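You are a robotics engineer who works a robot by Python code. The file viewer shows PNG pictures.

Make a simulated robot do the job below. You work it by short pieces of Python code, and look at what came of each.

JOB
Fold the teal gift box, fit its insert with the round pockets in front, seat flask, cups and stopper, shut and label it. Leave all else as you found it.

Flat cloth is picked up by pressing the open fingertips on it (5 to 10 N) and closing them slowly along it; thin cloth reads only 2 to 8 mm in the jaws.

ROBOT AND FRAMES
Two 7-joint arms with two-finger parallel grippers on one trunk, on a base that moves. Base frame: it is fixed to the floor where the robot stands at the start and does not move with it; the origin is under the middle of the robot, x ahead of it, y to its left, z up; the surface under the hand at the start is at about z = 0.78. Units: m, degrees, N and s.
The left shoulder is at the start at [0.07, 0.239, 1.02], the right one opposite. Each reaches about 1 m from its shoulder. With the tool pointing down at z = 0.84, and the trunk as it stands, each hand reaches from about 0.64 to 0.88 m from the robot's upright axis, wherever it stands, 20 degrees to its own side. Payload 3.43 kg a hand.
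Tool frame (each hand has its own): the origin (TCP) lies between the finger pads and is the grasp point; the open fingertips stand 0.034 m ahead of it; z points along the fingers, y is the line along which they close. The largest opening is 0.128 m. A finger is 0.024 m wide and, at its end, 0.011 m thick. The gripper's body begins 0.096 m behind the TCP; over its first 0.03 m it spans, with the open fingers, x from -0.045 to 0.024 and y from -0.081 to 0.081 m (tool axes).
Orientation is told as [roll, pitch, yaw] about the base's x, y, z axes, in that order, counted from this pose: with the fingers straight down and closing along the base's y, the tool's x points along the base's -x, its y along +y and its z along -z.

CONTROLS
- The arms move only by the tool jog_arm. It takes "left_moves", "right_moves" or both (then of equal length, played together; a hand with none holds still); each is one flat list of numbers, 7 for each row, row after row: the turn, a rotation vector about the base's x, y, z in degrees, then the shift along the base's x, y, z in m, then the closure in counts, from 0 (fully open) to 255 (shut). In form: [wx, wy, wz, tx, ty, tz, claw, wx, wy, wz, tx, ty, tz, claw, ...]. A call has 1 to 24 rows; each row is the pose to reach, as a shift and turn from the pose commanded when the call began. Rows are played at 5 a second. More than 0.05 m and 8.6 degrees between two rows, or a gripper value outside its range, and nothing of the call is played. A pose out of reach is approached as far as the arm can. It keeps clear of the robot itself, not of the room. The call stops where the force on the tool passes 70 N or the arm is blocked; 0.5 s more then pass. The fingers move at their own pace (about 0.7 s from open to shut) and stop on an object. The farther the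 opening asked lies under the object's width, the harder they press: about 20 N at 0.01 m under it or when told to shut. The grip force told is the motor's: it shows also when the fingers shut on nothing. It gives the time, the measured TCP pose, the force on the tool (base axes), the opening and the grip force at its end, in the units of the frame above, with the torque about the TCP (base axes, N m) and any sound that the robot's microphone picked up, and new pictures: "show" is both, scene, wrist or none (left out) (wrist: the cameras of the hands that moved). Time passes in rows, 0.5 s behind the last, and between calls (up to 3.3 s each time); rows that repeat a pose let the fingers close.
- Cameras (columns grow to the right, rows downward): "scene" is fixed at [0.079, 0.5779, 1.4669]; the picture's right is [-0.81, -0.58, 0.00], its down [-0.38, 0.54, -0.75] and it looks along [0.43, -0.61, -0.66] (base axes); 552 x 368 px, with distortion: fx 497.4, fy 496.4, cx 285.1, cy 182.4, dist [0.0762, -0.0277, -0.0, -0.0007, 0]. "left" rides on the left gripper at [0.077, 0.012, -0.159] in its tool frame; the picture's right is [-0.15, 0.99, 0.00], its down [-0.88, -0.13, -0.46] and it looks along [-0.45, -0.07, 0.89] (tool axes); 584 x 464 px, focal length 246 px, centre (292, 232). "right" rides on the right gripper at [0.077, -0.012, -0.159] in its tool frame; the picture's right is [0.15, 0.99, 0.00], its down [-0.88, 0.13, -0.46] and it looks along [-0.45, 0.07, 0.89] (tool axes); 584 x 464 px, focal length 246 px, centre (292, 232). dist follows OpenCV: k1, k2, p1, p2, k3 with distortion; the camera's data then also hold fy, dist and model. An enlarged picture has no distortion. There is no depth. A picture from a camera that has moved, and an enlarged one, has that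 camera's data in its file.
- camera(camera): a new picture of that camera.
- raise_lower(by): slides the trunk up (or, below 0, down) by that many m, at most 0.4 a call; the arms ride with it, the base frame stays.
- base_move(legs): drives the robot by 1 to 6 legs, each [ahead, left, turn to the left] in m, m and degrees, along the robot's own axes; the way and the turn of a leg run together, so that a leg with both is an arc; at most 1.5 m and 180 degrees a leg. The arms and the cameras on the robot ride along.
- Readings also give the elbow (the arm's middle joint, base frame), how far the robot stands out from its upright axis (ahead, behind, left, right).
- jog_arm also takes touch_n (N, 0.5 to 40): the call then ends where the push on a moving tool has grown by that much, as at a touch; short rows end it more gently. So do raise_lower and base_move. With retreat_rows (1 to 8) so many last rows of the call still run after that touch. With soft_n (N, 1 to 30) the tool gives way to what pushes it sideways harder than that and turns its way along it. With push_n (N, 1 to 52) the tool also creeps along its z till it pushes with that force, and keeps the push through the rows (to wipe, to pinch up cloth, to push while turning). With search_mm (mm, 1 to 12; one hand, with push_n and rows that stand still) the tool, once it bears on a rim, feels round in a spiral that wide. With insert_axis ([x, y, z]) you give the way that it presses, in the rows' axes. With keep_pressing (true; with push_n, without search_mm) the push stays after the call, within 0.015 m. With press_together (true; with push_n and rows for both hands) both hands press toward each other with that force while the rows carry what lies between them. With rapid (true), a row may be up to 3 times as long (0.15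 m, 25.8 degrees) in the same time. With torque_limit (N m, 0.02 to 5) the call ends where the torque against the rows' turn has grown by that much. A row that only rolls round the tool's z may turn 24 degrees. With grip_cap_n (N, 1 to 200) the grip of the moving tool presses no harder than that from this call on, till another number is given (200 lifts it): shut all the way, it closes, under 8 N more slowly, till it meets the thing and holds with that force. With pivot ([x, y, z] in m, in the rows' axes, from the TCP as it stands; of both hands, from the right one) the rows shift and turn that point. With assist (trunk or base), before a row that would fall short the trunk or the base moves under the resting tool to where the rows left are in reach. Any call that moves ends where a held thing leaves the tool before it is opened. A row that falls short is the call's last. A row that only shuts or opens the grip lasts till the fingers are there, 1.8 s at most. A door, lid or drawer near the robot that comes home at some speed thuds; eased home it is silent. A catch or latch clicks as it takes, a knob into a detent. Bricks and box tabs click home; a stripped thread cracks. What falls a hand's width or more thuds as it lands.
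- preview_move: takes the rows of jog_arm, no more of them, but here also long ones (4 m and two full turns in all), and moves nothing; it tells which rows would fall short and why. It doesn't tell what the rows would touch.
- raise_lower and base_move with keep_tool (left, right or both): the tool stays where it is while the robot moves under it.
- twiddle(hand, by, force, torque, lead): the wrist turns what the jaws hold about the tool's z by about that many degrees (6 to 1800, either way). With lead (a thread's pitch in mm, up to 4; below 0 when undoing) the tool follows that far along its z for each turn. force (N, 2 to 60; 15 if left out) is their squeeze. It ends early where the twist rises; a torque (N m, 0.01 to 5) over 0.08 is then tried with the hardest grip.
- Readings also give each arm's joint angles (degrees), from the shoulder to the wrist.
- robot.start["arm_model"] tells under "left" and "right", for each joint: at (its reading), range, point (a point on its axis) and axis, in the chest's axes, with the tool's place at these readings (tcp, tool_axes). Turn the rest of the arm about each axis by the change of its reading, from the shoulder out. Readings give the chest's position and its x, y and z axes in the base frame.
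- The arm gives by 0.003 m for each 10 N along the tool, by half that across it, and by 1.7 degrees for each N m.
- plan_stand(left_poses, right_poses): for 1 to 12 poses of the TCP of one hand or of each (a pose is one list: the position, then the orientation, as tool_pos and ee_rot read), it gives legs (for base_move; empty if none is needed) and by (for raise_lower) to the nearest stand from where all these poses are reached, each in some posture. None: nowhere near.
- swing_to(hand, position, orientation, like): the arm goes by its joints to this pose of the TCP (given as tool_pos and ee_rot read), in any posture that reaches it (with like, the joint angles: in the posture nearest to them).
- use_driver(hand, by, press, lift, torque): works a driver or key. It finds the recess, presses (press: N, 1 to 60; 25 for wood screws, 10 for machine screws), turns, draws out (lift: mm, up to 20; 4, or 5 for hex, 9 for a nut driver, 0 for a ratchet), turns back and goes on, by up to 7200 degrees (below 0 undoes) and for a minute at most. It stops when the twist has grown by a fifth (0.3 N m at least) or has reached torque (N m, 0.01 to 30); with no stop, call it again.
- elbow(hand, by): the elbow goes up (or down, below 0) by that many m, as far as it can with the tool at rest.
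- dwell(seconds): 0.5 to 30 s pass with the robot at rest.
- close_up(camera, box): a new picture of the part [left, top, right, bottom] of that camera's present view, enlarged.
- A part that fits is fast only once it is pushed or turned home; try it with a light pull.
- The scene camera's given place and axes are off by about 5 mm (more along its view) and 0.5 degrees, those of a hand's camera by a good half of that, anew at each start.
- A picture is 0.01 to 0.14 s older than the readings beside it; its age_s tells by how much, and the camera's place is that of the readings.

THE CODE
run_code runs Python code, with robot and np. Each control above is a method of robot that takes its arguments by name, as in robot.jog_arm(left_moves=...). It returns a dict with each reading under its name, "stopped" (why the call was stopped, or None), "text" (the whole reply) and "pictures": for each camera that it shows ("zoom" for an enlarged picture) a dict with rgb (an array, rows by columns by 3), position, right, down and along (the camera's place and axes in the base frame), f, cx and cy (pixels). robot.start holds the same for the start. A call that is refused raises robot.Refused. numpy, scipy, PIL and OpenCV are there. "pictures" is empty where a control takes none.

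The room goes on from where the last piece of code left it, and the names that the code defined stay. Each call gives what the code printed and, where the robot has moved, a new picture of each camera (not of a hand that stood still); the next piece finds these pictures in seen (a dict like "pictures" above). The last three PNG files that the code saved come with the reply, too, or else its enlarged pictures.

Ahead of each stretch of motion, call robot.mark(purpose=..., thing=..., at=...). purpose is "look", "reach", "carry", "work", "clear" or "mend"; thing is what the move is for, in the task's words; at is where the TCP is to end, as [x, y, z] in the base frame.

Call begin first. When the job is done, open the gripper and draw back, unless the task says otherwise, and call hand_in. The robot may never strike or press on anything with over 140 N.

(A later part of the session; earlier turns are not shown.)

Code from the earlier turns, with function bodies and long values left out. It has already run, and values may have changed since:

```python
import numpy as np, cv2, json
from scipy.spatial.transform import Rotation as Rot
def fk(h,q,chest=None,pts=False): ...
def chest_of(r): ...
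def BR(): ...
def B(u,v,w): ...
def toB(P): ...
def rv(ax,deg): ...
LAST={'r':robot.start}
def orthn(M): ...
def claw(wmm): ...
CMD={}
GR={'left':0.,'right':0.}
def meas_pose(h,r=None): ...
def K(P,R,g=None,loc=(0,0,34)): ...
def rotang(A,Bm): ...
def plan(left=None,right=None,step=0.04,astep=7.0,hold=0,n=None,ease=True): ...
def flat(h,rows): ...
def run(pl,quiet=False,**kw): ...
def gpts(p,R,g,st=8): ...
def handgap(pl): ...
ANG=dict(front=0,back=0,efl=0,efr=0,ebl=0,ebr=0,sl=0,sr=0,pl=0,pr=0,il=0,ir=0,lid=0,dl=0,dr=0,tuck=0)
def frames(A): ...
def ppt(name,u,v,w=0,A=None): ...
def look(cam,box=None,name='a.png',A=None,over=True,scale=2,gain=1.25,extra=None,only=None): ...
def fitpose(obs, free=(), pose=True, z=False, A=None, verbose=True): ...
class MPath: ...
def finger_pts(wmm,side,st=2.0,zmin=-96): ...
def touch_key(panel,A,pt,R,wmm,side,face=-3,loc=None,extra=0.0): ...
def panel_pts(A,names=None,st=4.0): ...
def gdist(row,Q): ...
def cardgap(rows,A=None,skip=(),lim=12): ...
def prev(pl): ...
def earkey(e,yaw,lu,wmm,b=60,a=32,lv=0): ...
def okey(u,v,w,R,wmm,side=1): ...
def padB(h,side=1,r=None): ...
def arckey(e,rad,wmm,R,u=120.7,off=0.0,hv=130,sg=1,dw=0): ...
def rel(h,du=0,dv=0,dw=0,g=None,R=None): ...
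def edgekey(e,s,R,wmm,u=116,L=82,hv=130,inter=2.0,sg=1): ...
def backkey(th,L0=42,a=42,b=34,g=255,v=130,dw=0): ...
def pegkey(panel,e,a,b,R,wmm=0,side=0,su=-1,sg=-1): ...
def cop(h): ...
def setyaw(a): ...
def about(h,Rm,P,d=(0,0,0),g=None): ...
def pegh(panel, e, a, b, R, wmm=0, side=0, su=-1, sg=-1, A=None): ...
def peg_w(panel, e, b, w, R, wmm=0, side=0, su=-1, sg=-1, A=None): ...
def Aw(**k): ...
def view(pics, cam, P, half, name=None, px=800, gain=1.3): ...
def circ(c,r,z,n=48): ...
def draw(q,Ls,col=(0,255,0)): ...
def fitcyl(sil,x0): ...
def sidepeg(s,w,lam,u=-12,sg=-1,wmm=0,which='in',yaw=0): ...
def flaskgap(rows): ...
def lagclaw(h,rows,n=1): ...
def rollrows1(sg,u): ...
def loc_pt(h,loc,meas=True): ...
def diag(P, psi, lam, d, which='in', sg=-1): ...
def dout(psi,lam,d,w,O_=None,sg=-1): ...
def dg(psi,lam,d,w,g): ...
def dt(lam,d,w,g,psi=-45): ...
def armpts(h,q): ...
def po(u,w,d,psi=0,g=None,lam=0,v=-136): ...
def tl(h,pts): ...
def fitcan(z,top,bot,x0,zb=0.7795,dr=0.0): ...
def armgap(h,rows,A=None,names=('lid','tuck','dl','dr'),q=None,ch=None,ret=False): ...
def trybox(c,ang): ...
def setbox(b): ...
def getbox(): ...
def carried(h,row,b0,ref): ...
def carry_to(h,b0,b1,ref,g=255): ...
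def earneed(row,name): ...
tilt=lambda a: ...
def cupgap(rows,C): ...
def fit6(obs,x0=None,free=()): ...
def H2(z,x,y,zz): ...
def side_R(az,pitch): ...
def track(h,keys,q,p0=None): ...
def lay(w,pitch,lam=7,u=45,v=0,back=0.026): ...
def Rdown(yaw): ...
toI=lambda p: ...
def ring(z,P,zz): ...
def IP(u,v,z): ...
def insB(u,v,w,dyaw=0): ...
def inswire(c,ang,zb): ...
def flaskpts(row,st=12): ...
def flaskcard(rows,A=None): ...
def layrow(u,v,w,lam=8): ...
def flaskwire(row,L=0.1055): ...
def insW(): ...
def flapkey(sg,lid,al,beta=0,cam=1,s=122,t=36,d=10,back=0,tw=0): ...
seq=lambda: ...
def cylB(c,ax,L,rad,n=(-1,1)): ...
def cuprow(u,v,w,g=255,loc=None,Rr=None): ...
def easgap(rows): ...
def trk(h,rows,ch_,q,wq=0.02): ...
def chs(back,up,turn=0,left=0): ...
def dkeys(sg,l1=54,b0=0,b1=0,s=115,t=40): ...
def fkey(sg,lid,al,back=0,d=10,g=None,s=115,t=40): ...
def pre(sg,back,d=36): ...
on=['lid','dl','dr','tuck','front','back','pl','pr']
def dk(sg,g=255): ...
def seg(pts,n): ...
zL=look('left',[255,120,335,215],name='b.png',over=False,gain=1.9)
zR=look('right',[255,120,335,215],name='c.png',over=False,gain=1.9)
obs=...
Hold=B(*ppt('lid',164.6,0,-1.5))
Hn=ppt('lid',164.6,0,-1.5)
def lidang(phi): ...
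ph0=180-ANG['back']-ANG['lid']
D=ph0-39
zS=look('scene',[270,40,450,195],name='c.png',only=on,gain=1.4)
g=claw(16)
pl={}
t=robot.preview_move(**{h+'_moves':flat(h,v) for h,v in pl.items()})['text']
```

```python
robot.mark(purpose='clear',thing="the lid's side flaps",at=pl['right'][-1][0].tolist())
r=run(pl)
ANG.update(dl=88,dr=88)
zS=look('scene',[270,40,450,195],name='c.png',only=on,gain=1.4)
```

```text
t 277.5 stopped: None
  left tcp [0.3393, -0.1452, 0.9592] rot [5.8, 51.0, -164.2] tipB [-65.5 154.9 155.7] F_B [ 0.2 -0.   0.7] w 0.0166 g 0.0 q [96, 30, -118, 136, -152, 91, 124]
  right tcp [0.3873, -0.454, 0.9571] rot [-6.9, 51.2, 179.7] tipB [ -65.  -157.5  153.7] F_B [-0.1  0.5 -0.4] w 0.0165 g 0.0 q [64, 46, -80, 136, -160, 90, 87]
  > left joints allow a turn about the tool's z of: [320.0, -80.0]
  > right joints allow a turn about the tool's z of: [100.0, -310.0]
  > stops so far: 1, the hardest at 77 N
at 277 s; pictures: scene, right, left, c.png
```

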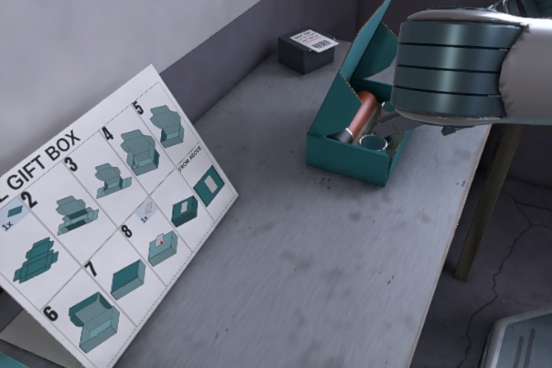

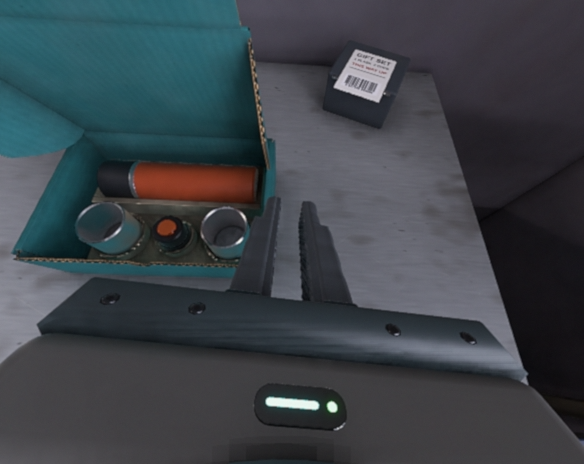

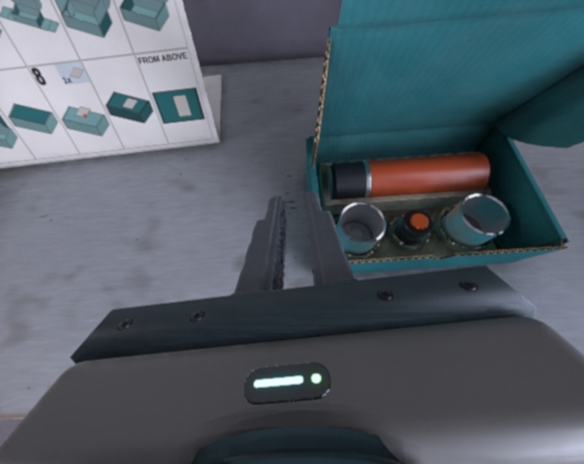

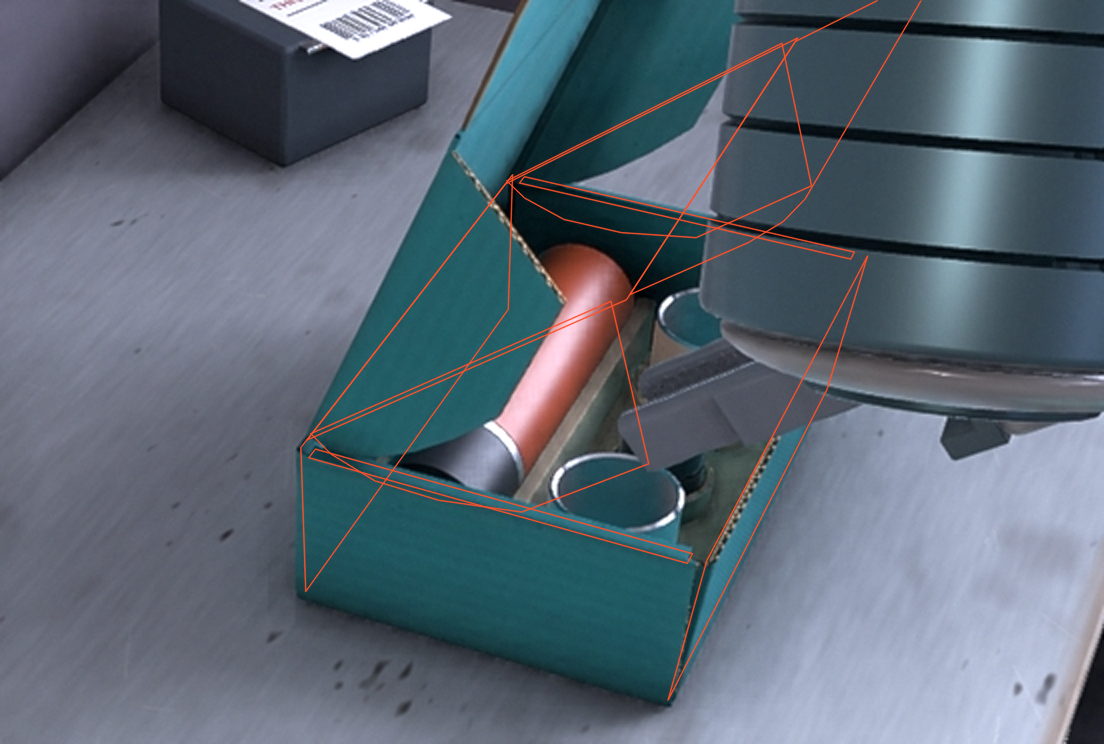

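```python
zS=look('scene',[290,0,440,150],name='a.png',over=False,gain=1.5)
zL=look('left',[280,0,584,280],name='b.png',over=False,gain=1.6)
zR=look('right',[0,0,300,280],name='c.png',over=False,gain=1.6)
```

```text
at 277 s; pictures: a.png, b.png, c.png
```

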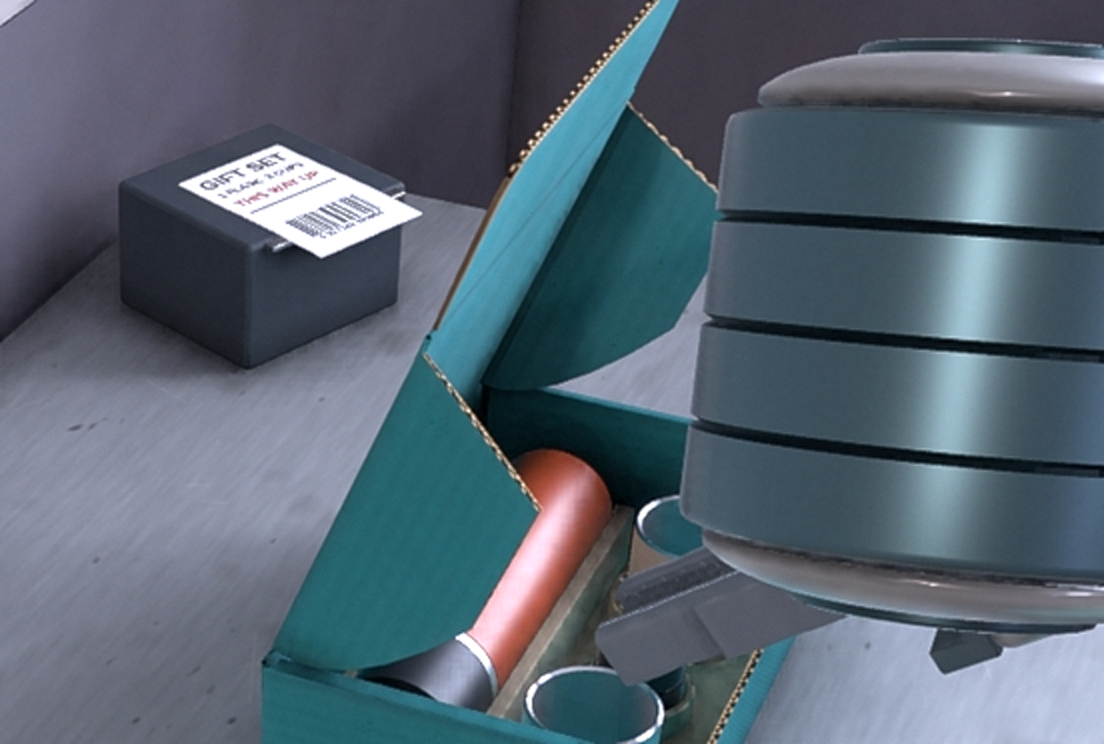

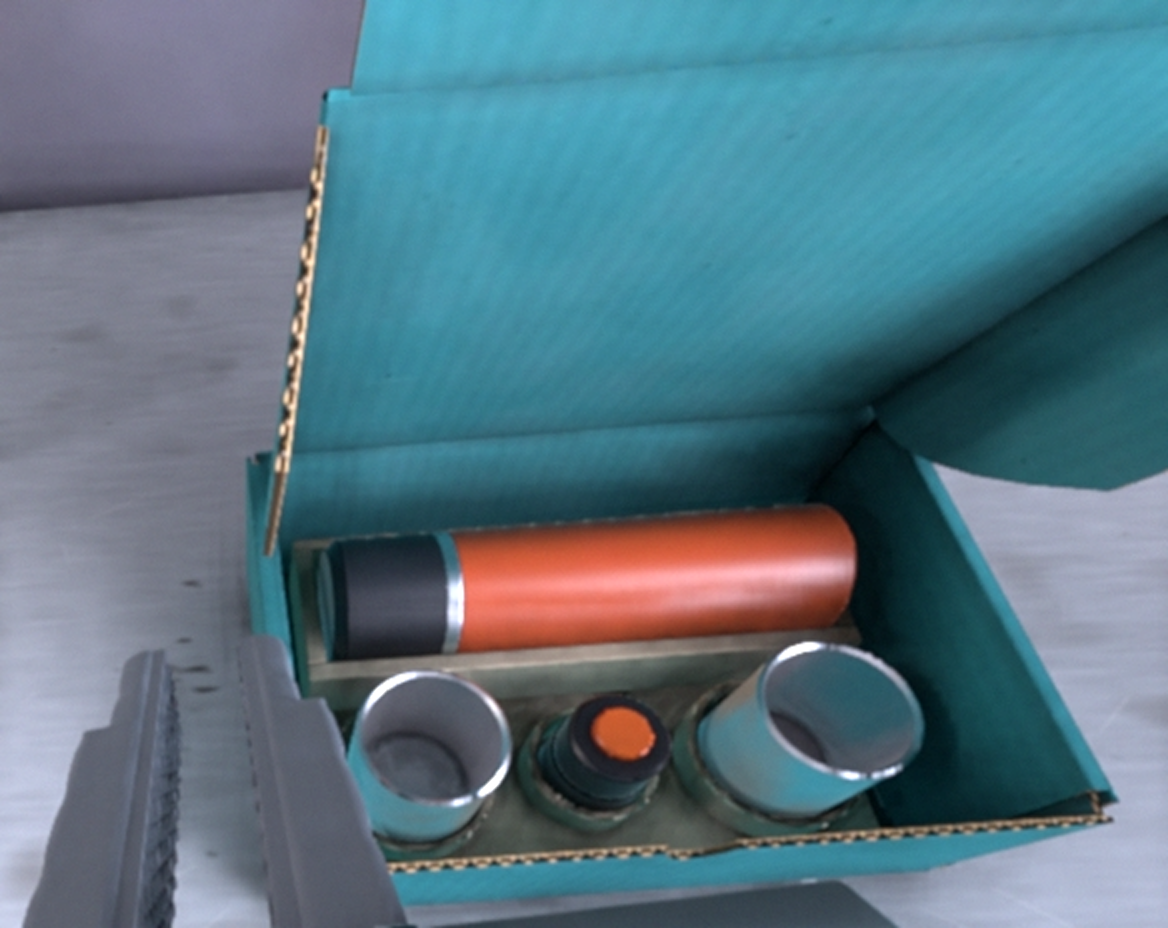

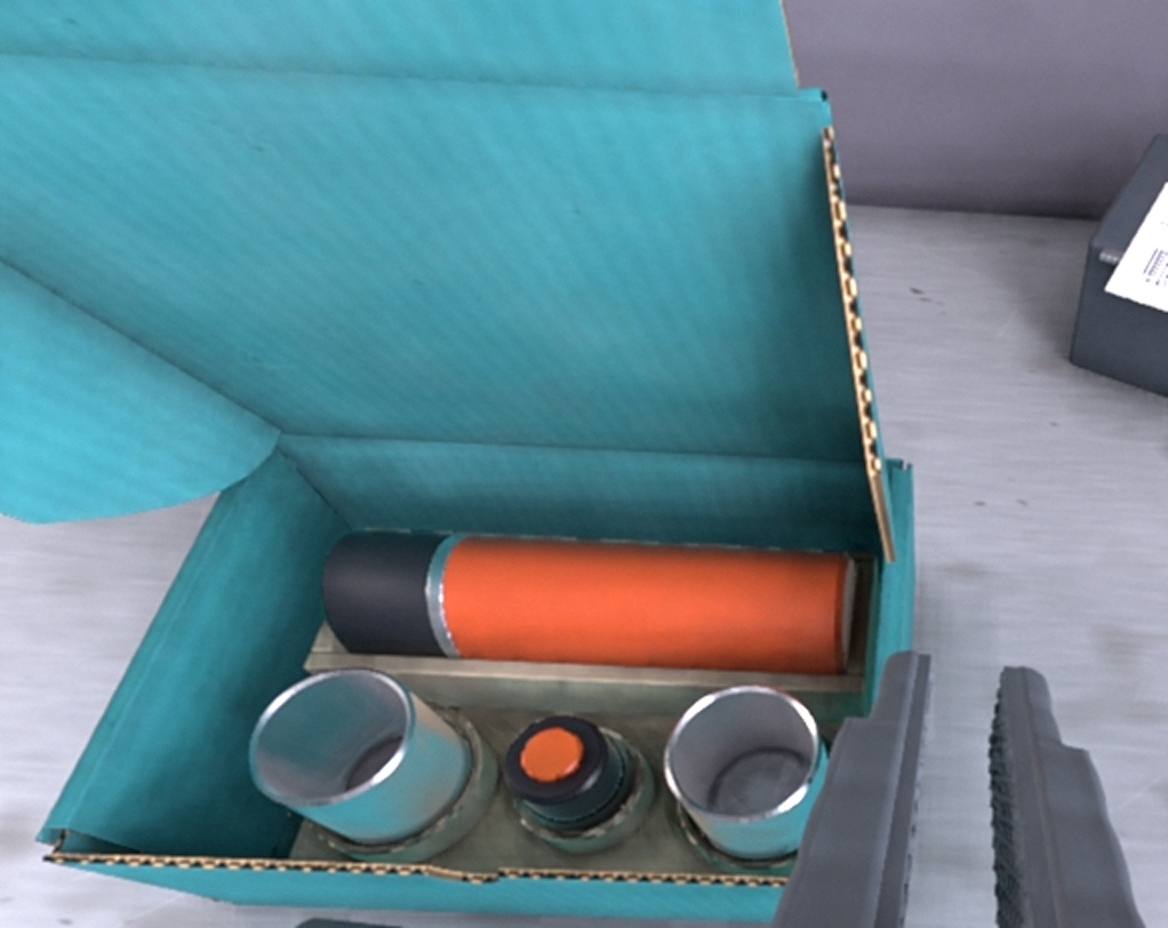

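```python
ANG.update(lid=25,dl=80,dr=80)
obs=[(zL,270,553,'dl',303,190.5,-1.3),(zL,323,128,'dl',327,124,-1.3),(zL,327,95,'lid',334,122,-1.3),(zL,1108,490,'dr',238,-190.5,0),(zL,250,459,'sl',88,211.5,-1.3),(zL,1112,820,'front',-164.6,-130,-1.3),(zL,874,412,'lid',164.6,-122,0),
(zR,891,560,'dr',303,-190.5,-1.3),(zR,825,95,'lid',334,-122,-1.3),(zR,35,523,'dl',238,190.5,0),(zR,910,465,'sr',88,-211.5,-1.3),(zR,47,858,'front',-164.6,130,-1.3),(zR,280,434,'lid',164.6,122,0),
(zS,540,512,'dl',303,190.5,-1.3),(zS,672,330,'dr',238,-190.5,0),(zS,428,338,'lid',334,122,-1.3),(zS,263,662,'sl',88,211.5,-2.6)]
fitpose(obs,free=('lid','back','front','dl','dr'));print('phi',180-ANG['back']-ANG['lid'])
z1=look('left',[480,105,560,165],name='a.png',over=False,gain=2.2)
z2=look('right',[20,110,100,170],name='b.png',over=False,gain=1.6)
z3=look('scene',[298,118,348,152],name='c.png',over=False,gain=1.8)
```

```text
box [ 0.4551 -0.2836  0.7822] 8.74 {'lid': np.float64(23.6), 'back': np.float64(88.2), 'front': np.float64(84.9), 'dl': np.float64(77.4), 'dr': np.float64(78.2)} res mm [  1.6 -15.    1.4   6.6   1.5   6.2   1.4   5.5   1.2   0.1  -0.5   1.6
  -1.3   1.3  -2.5 -16.7  -1.5   4.9   0.6   2.2  -0.8  -0.3  -0.8  -1.7
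   2.3   0.5   0.9   2.9   2.6   0.9   4.2   1.9  -1.    2.1]
phi 68.15665178990866
at 277 s; pictures: a.png, b.png, c.png
```

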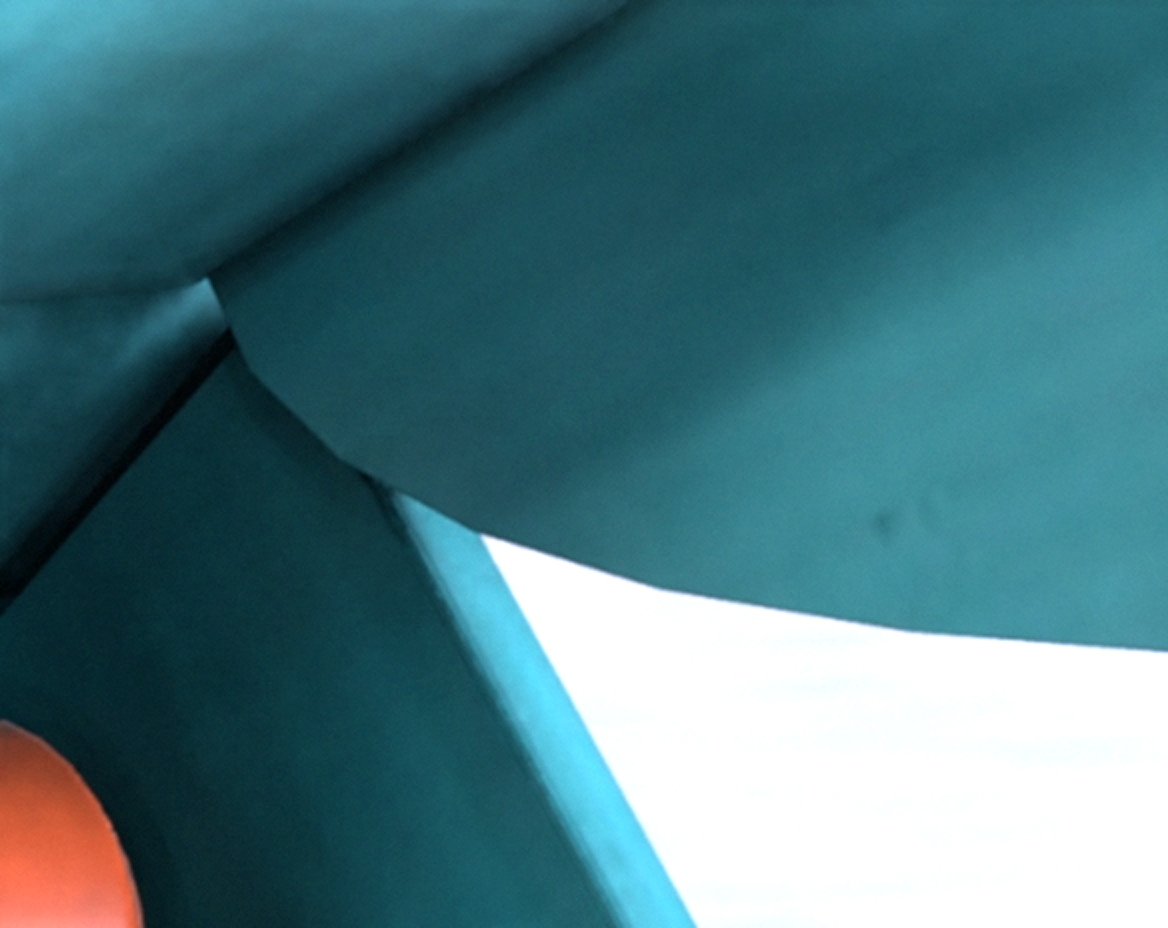

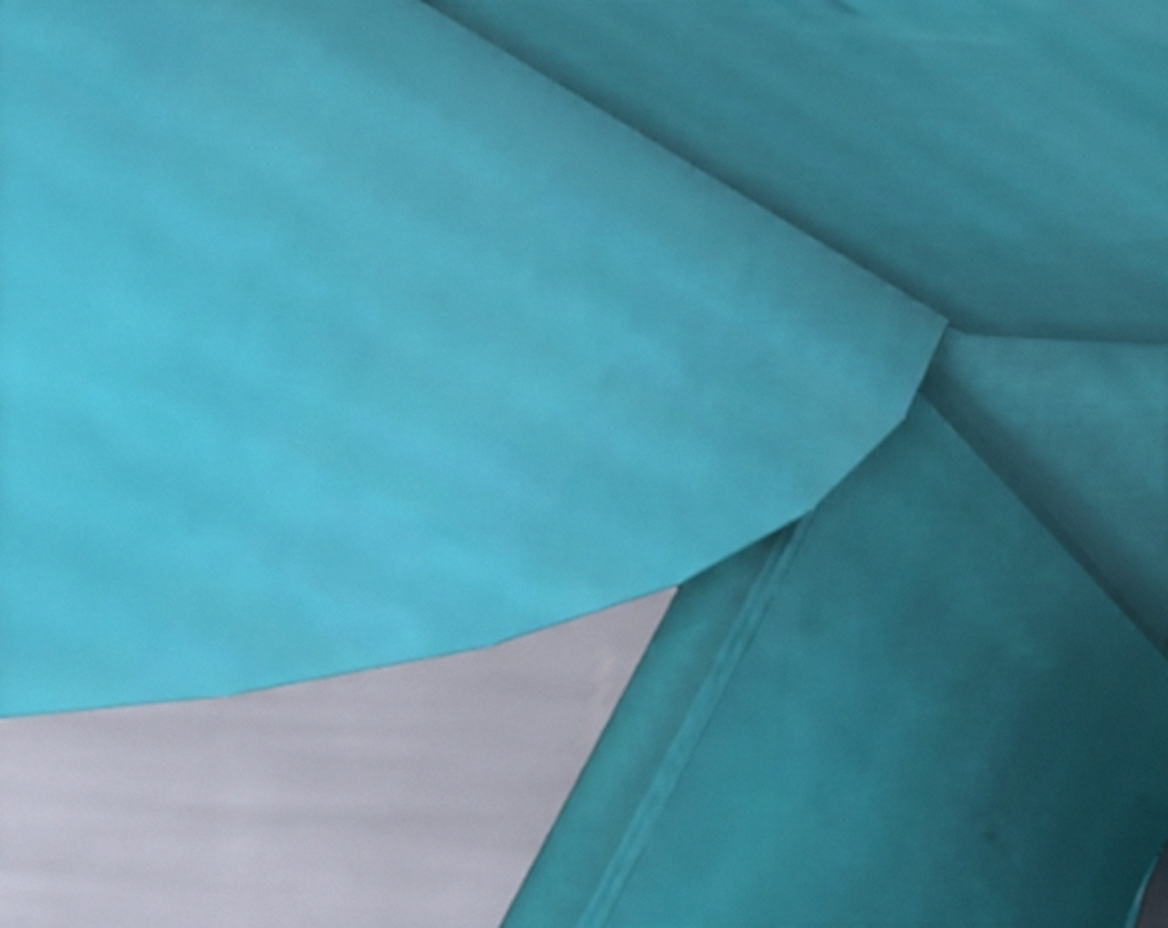

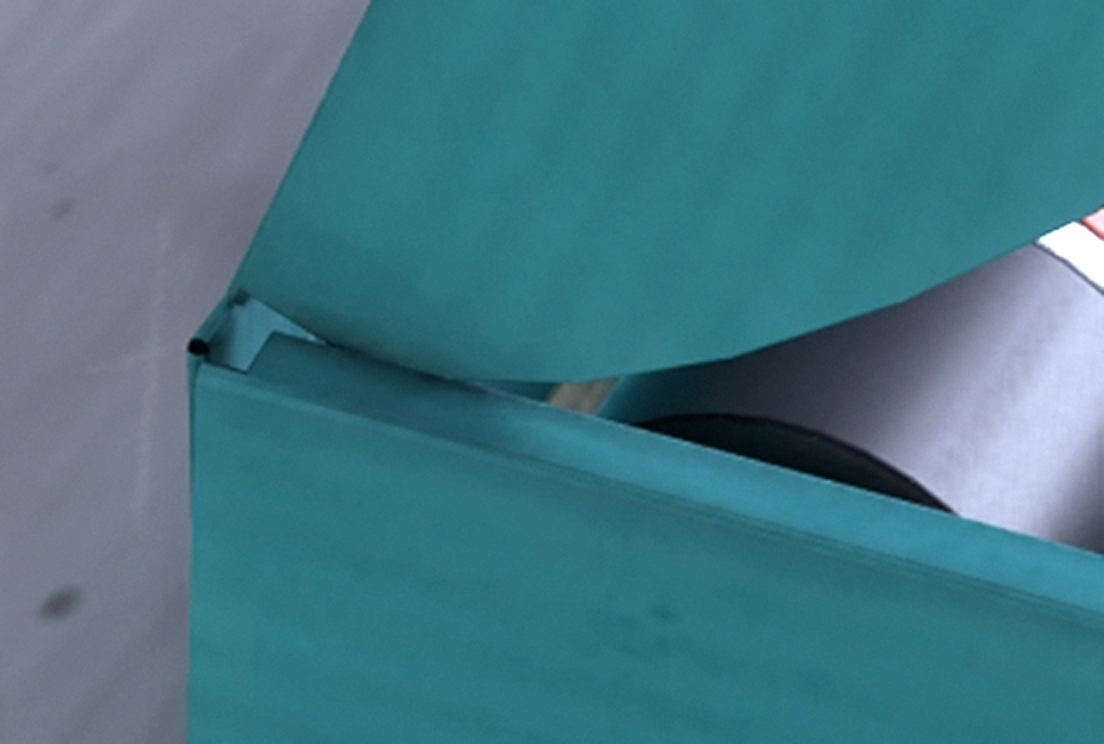

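```python
obs[0]=(zL,283,462,'dl',303,190.5,-1.3);obs[7]=(zR,873,468,'dr',303,-190.5,-1.3)
obs+=[(zL,270,553,'dl',238,190.5,-1.3),(zR,891,560,'dr',238,-190.5,-1.3)]
fitpose(obs,free=('lid','back','front','dl','dr'));PH=180-ANG['back']-ANG['lid'];print('phi',PH,ppt('lid',164.6,0,-1.5),ppt('front',-164.6,0,0))
def tkey(ph,th,t=44,dep=20,g=255,ob=0):
    T=frames(Aw(lid=lidang(ph),tuck=th))['tuck'];d=T[:3,0];ev=T[:3,1];b=np.radians(ob)
    z=ev*np.cos(b)+d*np.sin(b);x=-d*np.cos(b)+ev*np.sin(b);R=np.c_[x,np.cross(z,x),z]
    P=(T@np.array([334+t,-118,-1.3,1]))[:3]+z*dep
    return K(B(*P),BR()@R,g)
ch0=chest_of(LAST['r']);q0=np.array(LAST['r']['right_joint angles'])
TP=[(PH,0),(67,25),(65,50),(63,75),(60,97),(50,99),(40,99),(30,99),(21,99)]
for ob in (0,15,-15):
  ks=[tkey(PH,0,dep=-25,ob=ob)]+[tkey(*a,ob=ob) for a in TP]+[tkey(21,97,dep=-25,ob=ob)]
  sv=plan(right=[ks[0]],astep=20,step=0.06,ease=False)['right']
  T=trk('right',sv+ks,ch0,q0);print(ob,len(sv))
  for x in T: print('   ',x[0].round().astype(int),round(x[1]),round(x[2]))
```

```text
box [ 0.4553 -0.2839  0.7822] 9.01 {'lid': np.float64(22.1), 'back': np.float64(87.8), 'front': np.float64(84.8), 'dl': np.float64(78.6), 'dr': np.float64(80.5)} res mm [ 0.   2.2  1.2  1.3  1.3  0.7  0.5  1.8  1.1  0.5 -0.   1.  -1.9  0.3
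 -0.3 -0.3 -0.9 -1.2  0.1 -0.8 -0.8 -0.9 -0.3 -1.1  2.2  0.4 -1.3 -1.8
 -0.  -1.1 -0.7 -1.2 -0.6  2.3 -0.5  1.4 -0.4 -0.6]
phi 70.08076587852892 [89.3042025   0.         76.74234638] [-91.87248493   0.          76.6158589 ]
0 7
    [  67   49  -72  128 -136   78   87] 0 16
    [  67   51  -65  118 -114   70   83] 0 26
    [ 65  50 -59 106 -93  68  76] 0 38
    [ 63  47 -53  93 -75  71  71] 0 44
    [ 61  43 -49  80 -61  76  70] 0 39
    [ 59  39 -45  69 -49  80  72] 0 35
    [ 57  35 -42  60 -38  83  78] 0 32
    [ 57  35 -42  60 -38  83  78] 0 32
    [ 56  33 -43  65 -39  77  79] 0 38
    [ 50  34 -37  71 -43  77  54] 0 38
    [ 45  33 -31  73 -47  78  28] 0 37
    [ 42  31 -27  73 -51  80   1] 0 35
    [ 40  28 -23  71 -54  83 -26] 0 32
    [ 36  28 -21  73 -56  83 -39] 0 32
    [ 33  28 -20  73 -57  84 -50] 0 31
    [ 31  27 -19  72 -58  85 -63] 0 30
    [ 29  26 -19  70 -59  86 -75] 0 29
    [ 30  29 -18  66 -56  90 -75] 0 25
15 8
    [  67   50  -72  128 -137   76   86] 0 16
    [  67   52  -66  118 -114   68   79] 0 26
    [ 65  51 -60 106 -93  66  69] 0 38
    [ 62  47 -55  93 -74  70  62] 0 45
    [ 61  43 -50  79 -60  77  58] 0 38
    [ 59  38 -47  65 -48  84  59] 0 31
    [ 58  32 -45  53 -38  91  62] 0 24
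    [ 57  28 -42  43 -28  95  68] 0 20
    [ 57  28 -42  43 -27  95  68] 0 20
    [ 55  27 -43  52 -27  87  70] 0 28
    [ 55  27 -40  52 -33  94  44] 0 21
    [ 55  27 -39  53 -40  97  19] 0 18
    [ 54  28 -38  56 -47  97  -7] 0 18
    [ 52  29 -37  60 -53  94 -29] 0 21
    [ 47  31 -35  67 -55  90 -40] 0 25
    [ 43  33 -34  72 -58  87 -49] 0 28
    [ 39  33 -33  75 -60  84 -60] 0 31
    [ 36  33 -32  76 -62  81 -70] 0 34
    [ 38  36 -31  72 -59  86 -70] 0 29
-15 7
    [  67   48  -72  129 -139   81   89] 0 15
    [  68   50  -66  121 -119   74   89] 0 23
    [  67   50  -60  111 -101   71   86] 0 33
    [ 66  48 -55 100 -85  71  84] 0 44
    [ 64  46 -51  89 -72  73  83] 0 42
    [ 61  43 -47  80 -60  74  85] 0 41
    [ 59  41 -43  73 -50  75  90] 0 40
    [ 59  41 -43  73 -50  75  90] 0 40
    [ 59  38 -45  75 -52  71  91] 0 44
    [ 48  40 -36  86 -56  62  67] 0 53
    [ 37  38 -27  90 -58  60  39] 0 54
    [ 31  31 -19  87 -57  64   6] 0 51
    [ 29  25 -13  80 -56  72 -24] 0 43
    [ 26  23 -11  78 -55  77 -39] 0 38
    [ 25  21  -9  75 -55  81 -53] 0 34
    [ 25  20  -9  69 -55  86 -67] 0 29
    [ 26  18  -9  63 -55  91 -80] 0 24
    [ 27  22  -9  58 -52  95 -81] 0 20
at 277 s; pictures: none, as the robot has not moved
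```

```python
OB=15
ks=[tkey(PH,0,dep=-25,ob=OB)]+[tkey(*a,ob=OB) for a in TP]
pre_t=tkey(PH,0,dep=-22,ob=OB,g=claw(34))
p,R=CMD['right']
mid=K(B(-45,-185,215),slerpR(R,pre_t[1],0.45) if 'slerpR' in globals() else Rot.from_rotvec(Rot.from_matrix(pre_t[1]@R.T).as_rotvec()*0.45).as_matrix()@R,claw(30))
rows=plan(right=[mid,pre_t],astep=8)['right'];print(len(rows),rotang(R,pre_t[1]))
T=trk('right',rows+ks,ch0,q0)
for x in T[::2]:
    P=fk('right',x[0],ch0,True)[2];print(x[0].round().astype(int),'elbow',P[3].round(2),'wrist',P[5].round(2))
cardgap(rows,lim=20);print(handgap({'right':rows}));print(armgap('right',rows))
print([round(gpts(*k)[:,2].min()-0.7795,3) for k in rows+ks])
t=robot.preview_move(right_moves=flat('right',rows[1::2]+ks))['text'];print(t[-400:])
```

```text
20 146.603570210755
[  66   48  -78  134 -154   85   87] elbow [ 0.18 -0.83  1.09] wrist [ 0.22 -0.49  1.12]
[  68   52  -73  128 -133   74   85] elbow [ 0.17 -0.85  1.12] wrist [ 0.27 -0.53  1.16]
[  69   55  -68  120 -112   67   77] elbow [ 0.16 -0.87  1.13] wrist [ 0.32 -0.57  1.18]
[ 69  56 -64 109 -92  65  68] elbow [ 0.15 -0.87  1.13] wrist [ 0.37 -0.62  1.2 ]
[ 67  54 -60  98 -74  69  60] elbow [ 0.16 -0.87  1.12] wrist [ 0.42 -0.66  1.19]
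[ 65  50 -57  86 -61  73  57] elbow [ 0.17 -0.84  1.11] wrist [ 0.46 -0.68  1.17]
[ 64  45 -55  74 -50  79  56] elbow [ 0.19 -0.82  1.09] wrist [ 0.5  -0.69  1.13]
[ 62  40 -53  63 -40  85  57] elbow [ 0.21 -0.79  1.07] wrist [ 0.53 -0.69  1.09]
[ 61  35 -52  53 -31  90  60] elbow [ 0.22 -0.75  1.05] wrist [ 0.55 -0.69  1.04]
[ 59  30 -50  45 -23  93  64] elbow [ 0.23 -0.72  1.04] wrist [ 0.56 -0.68  1.  ]
[ 59  29 -50  43 -21  94  66] elbow [ 0.23 -0.71  1.03] wrist [ 0.56 -0.68  0.99]
[ 57  29 -48  52 -27  92  41] elbow [ 0.22 -0.71  1.02] wrist [ 0.55 -0.63  1.  ]
[ 56  29 -44  56 -42  95  -9] elbow [ 0.22 -0.72  1.02] wrist [ 0.54 -0.63  1.01]
[ 49  33 -41  67 -51  87 -41] elbow [ 0.19 -0.75  0.99] wrist [ 0.51 -0.64  1.  ]
[ 41  35 -38  75 -56  81 -61] elbow [ 0.15 -0.77  0.96] wrist [ 0.46 -0.65  0.96]
[153, 166, 181, 197, 215, 237, 258, 261, 265, 263, 263, 263, 265, 265, 262, 259, 258, 258, 259, 259]
[(233, 10, 0), (224, 13, 0), (218, 16, 0), (215, 20, 0), (216, 24, 0), (220, 29, 0), (227, 35, 0), (235, 41, 0), (245, 46, 0), (246, 44, 0), (246, 42, 0), (247, 39, 0), (247, 36, 0), (248, 33, 0), (248, 30, 0), (248, 28, 0), (241, 25, 0), (230, 23, 0), (219, 22, 0), (214, 22, 0)]
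[np.float64(0.149), np.float64(0.153), np.float64(0.158), np.float64(0.164), np.float64(0.17), np.float64(0.177), np.float64(0.185), np.float64(0.193), np.float64(0.199), np.float64(0.201), np.float64(0.204), np.float64(0.207), np.float64(0.212), np.float64(0.21), np.float64(0.192), np.float64(0.174), np.float64(0.158), np.float64(0.139), np.float64(0.125), np.float64(0.117), np.float64(0.117), np.float64(0.128), np.float64(0.139), np.float64(0.15), np.float64(0.139), np.float64(0.126), np.float64(0.111), np.float64(0.096), np.float64(0.08), np.float64(0.066)]
every row is in reach
at 277 s; pictures: scene
```

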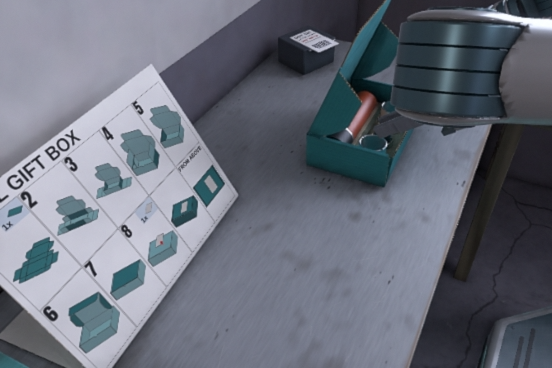

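```python
robot.mark(purpose='reach',thing="the lid's tuck flap",at=pre_t[0].tolist())
r=run({'right':rows});print(r['right_elbow'])
on=['lid','dl','dr','tuck','front','back','pl','pr']
zR=look('right',[170,60,420,270],name='a.png',only=on,gain=1.5)
```

```text
t 282.5 stopped: None
  left tcp [0.3404, -0.1445, 0.9581] rot [5.9, 51.1, -164.2] tipB [-65.1 155.3 154.7] F_B [ 0.3 -0.1 -0.8] w 0.0166 g 0.1 q [96, 30, -119, 136, -152, 91, 124]
  right tcp [0.5024, -0.4509, 1.0445] rot [-125.4, -65.1, -133.0] tipB [  17.4 -139.5  270.6] F_B [ 0.2 -1.3  0.5] w 0.0328 g 0.0 q [58, 30, -50, 46, -20, 92, 66]
  > right joints allow a turn about the tool's z of: [120.0, -250.0]
  > stops so far: 1, the hardest at 77 N
[0.223, -0.7223, 1.033]
at 282 s; pictures: scene, right, a.png
```

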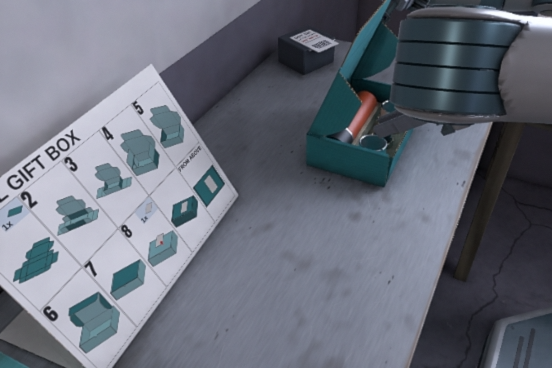

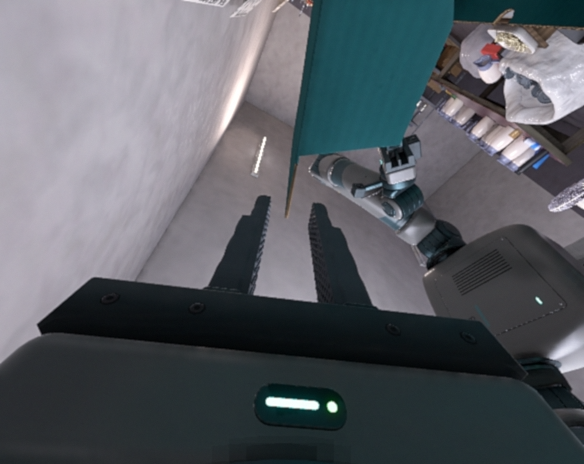

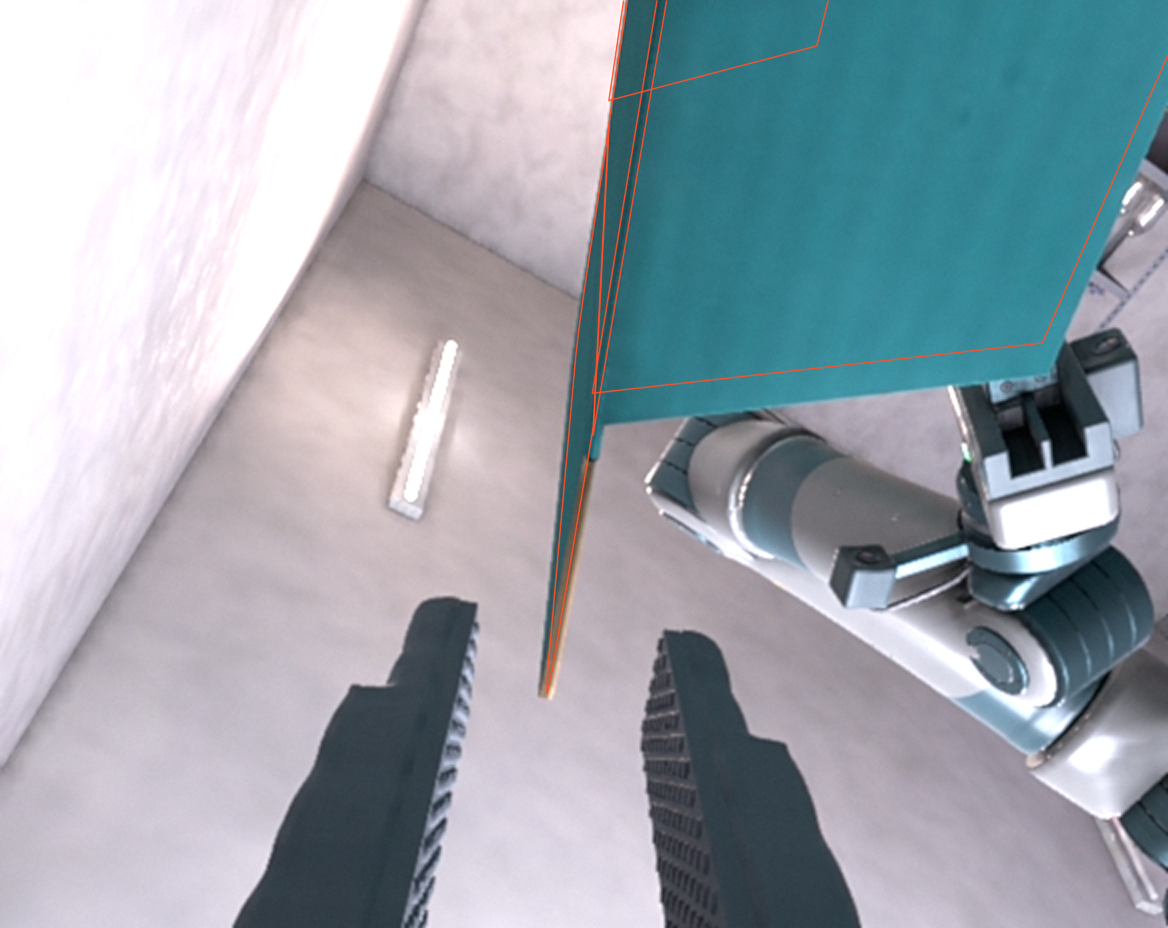

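```python
zL=look('left',[280,0,584,280],name='b.png',only=on,gain=1.6)
zR0=look('right',[240,0,500,230],name='a.png',only=on,gain=1.7)
zS=look('scene',[290,0,440,150],name='c.png',only=on,gain=1.5)
```

```text
at 282 s; pictures: b.png, a.png, c.png
```

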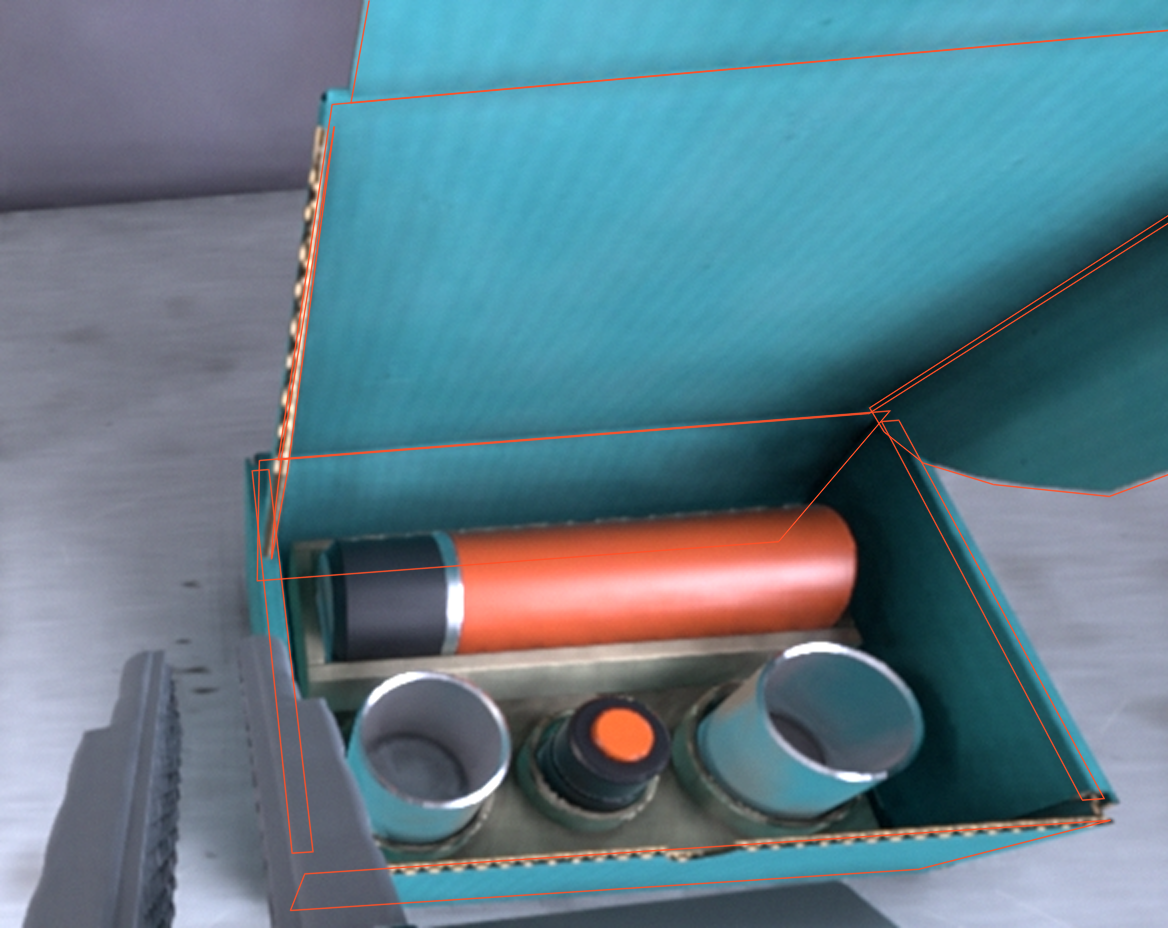

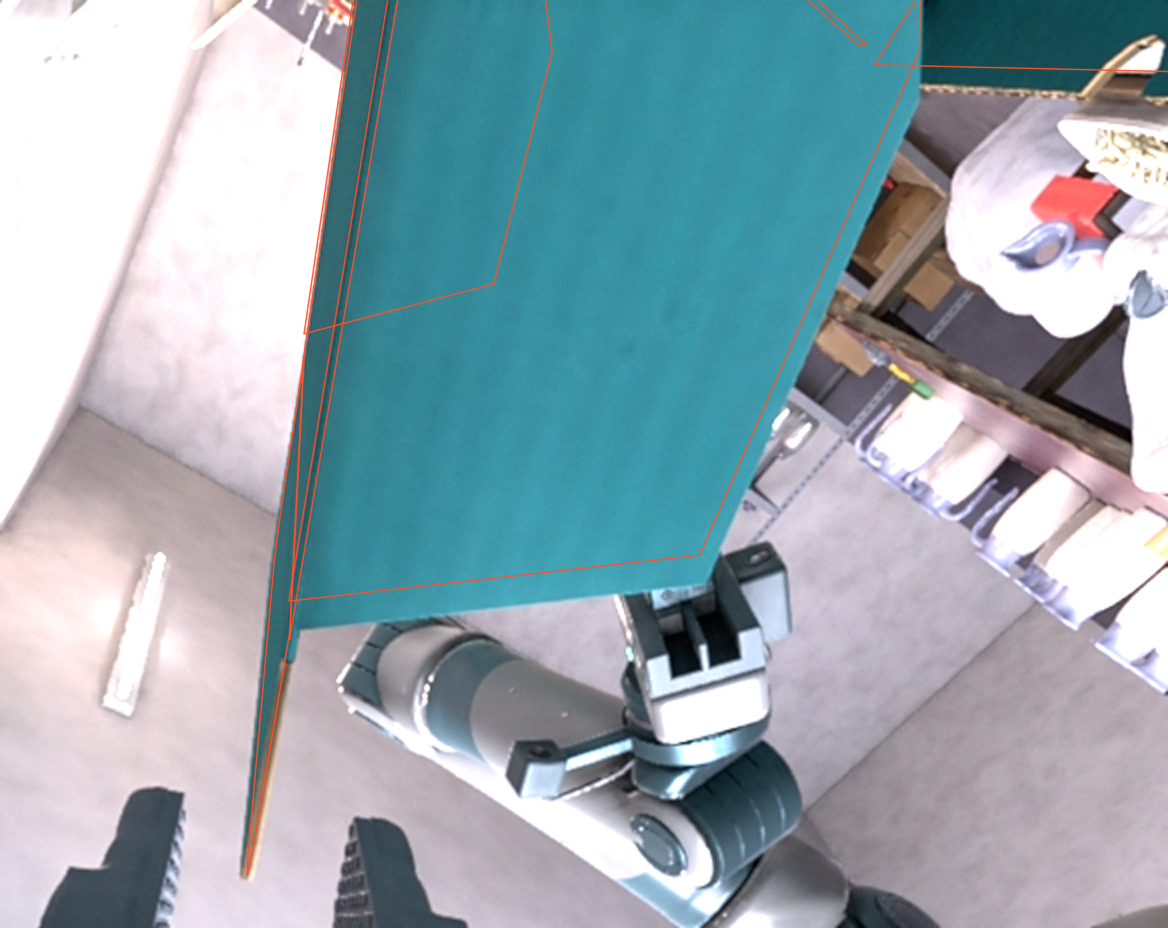

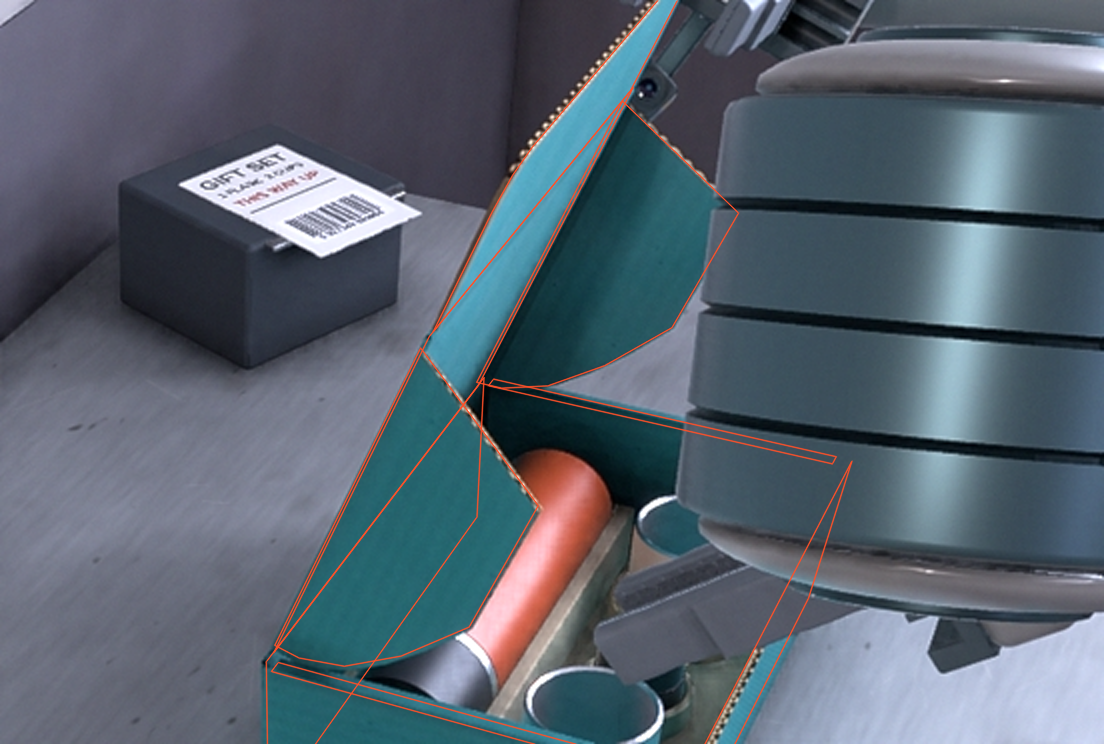

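```python
g=GR['right']
k1=tkey(PH,0,t=47.5,dep=-2,ob=OB,g=g);k2=tkey(PH,0,t=47.5,dep=20,ob=OB,g=g)
rows=[k1,k2,k2]+[(k2[0],k2[1],255)]*3
robot.mark(purpose='reach',thing="the lid's tuck flap",at=k2[0].tolist())
r=run({'right':rows},grip_cap_n=200)
zR=look('right',[230,120,370,260],name='a.png',only=on,gain=1.7)
zR0=look('right',[240,0,500,230],name='b.png',only=on,gain=1.7)
```

```text
t 284.2 stopped: None
  left tcp [0.3405, -0.1445, 0.9581] rot [5.9, 51.1, -164.2] tipB [-65.  155.3 154.7] F_B [ 0.   0.3 -0.3] w 0.0166 g 0.1 q [96, 30, -119, 136, -152, 91, 124]
  right tcp [0.4917, -0.4117, 1.058] rot [-125.5, -65.1, -133.0] tipB [ 13.  -99.1 284.1] F_B [0.3 0.2 0.5] w 0.0021 g 19.8 q [57, 31, -50, 55, -21, 84, 68]
  > right joints allow a turn about the tool's z of: [120.0, -260.0]
  > stops so far: 1, the hardest at 77 N
at 284 s; pictures: scene, right, a.png, b.png
```

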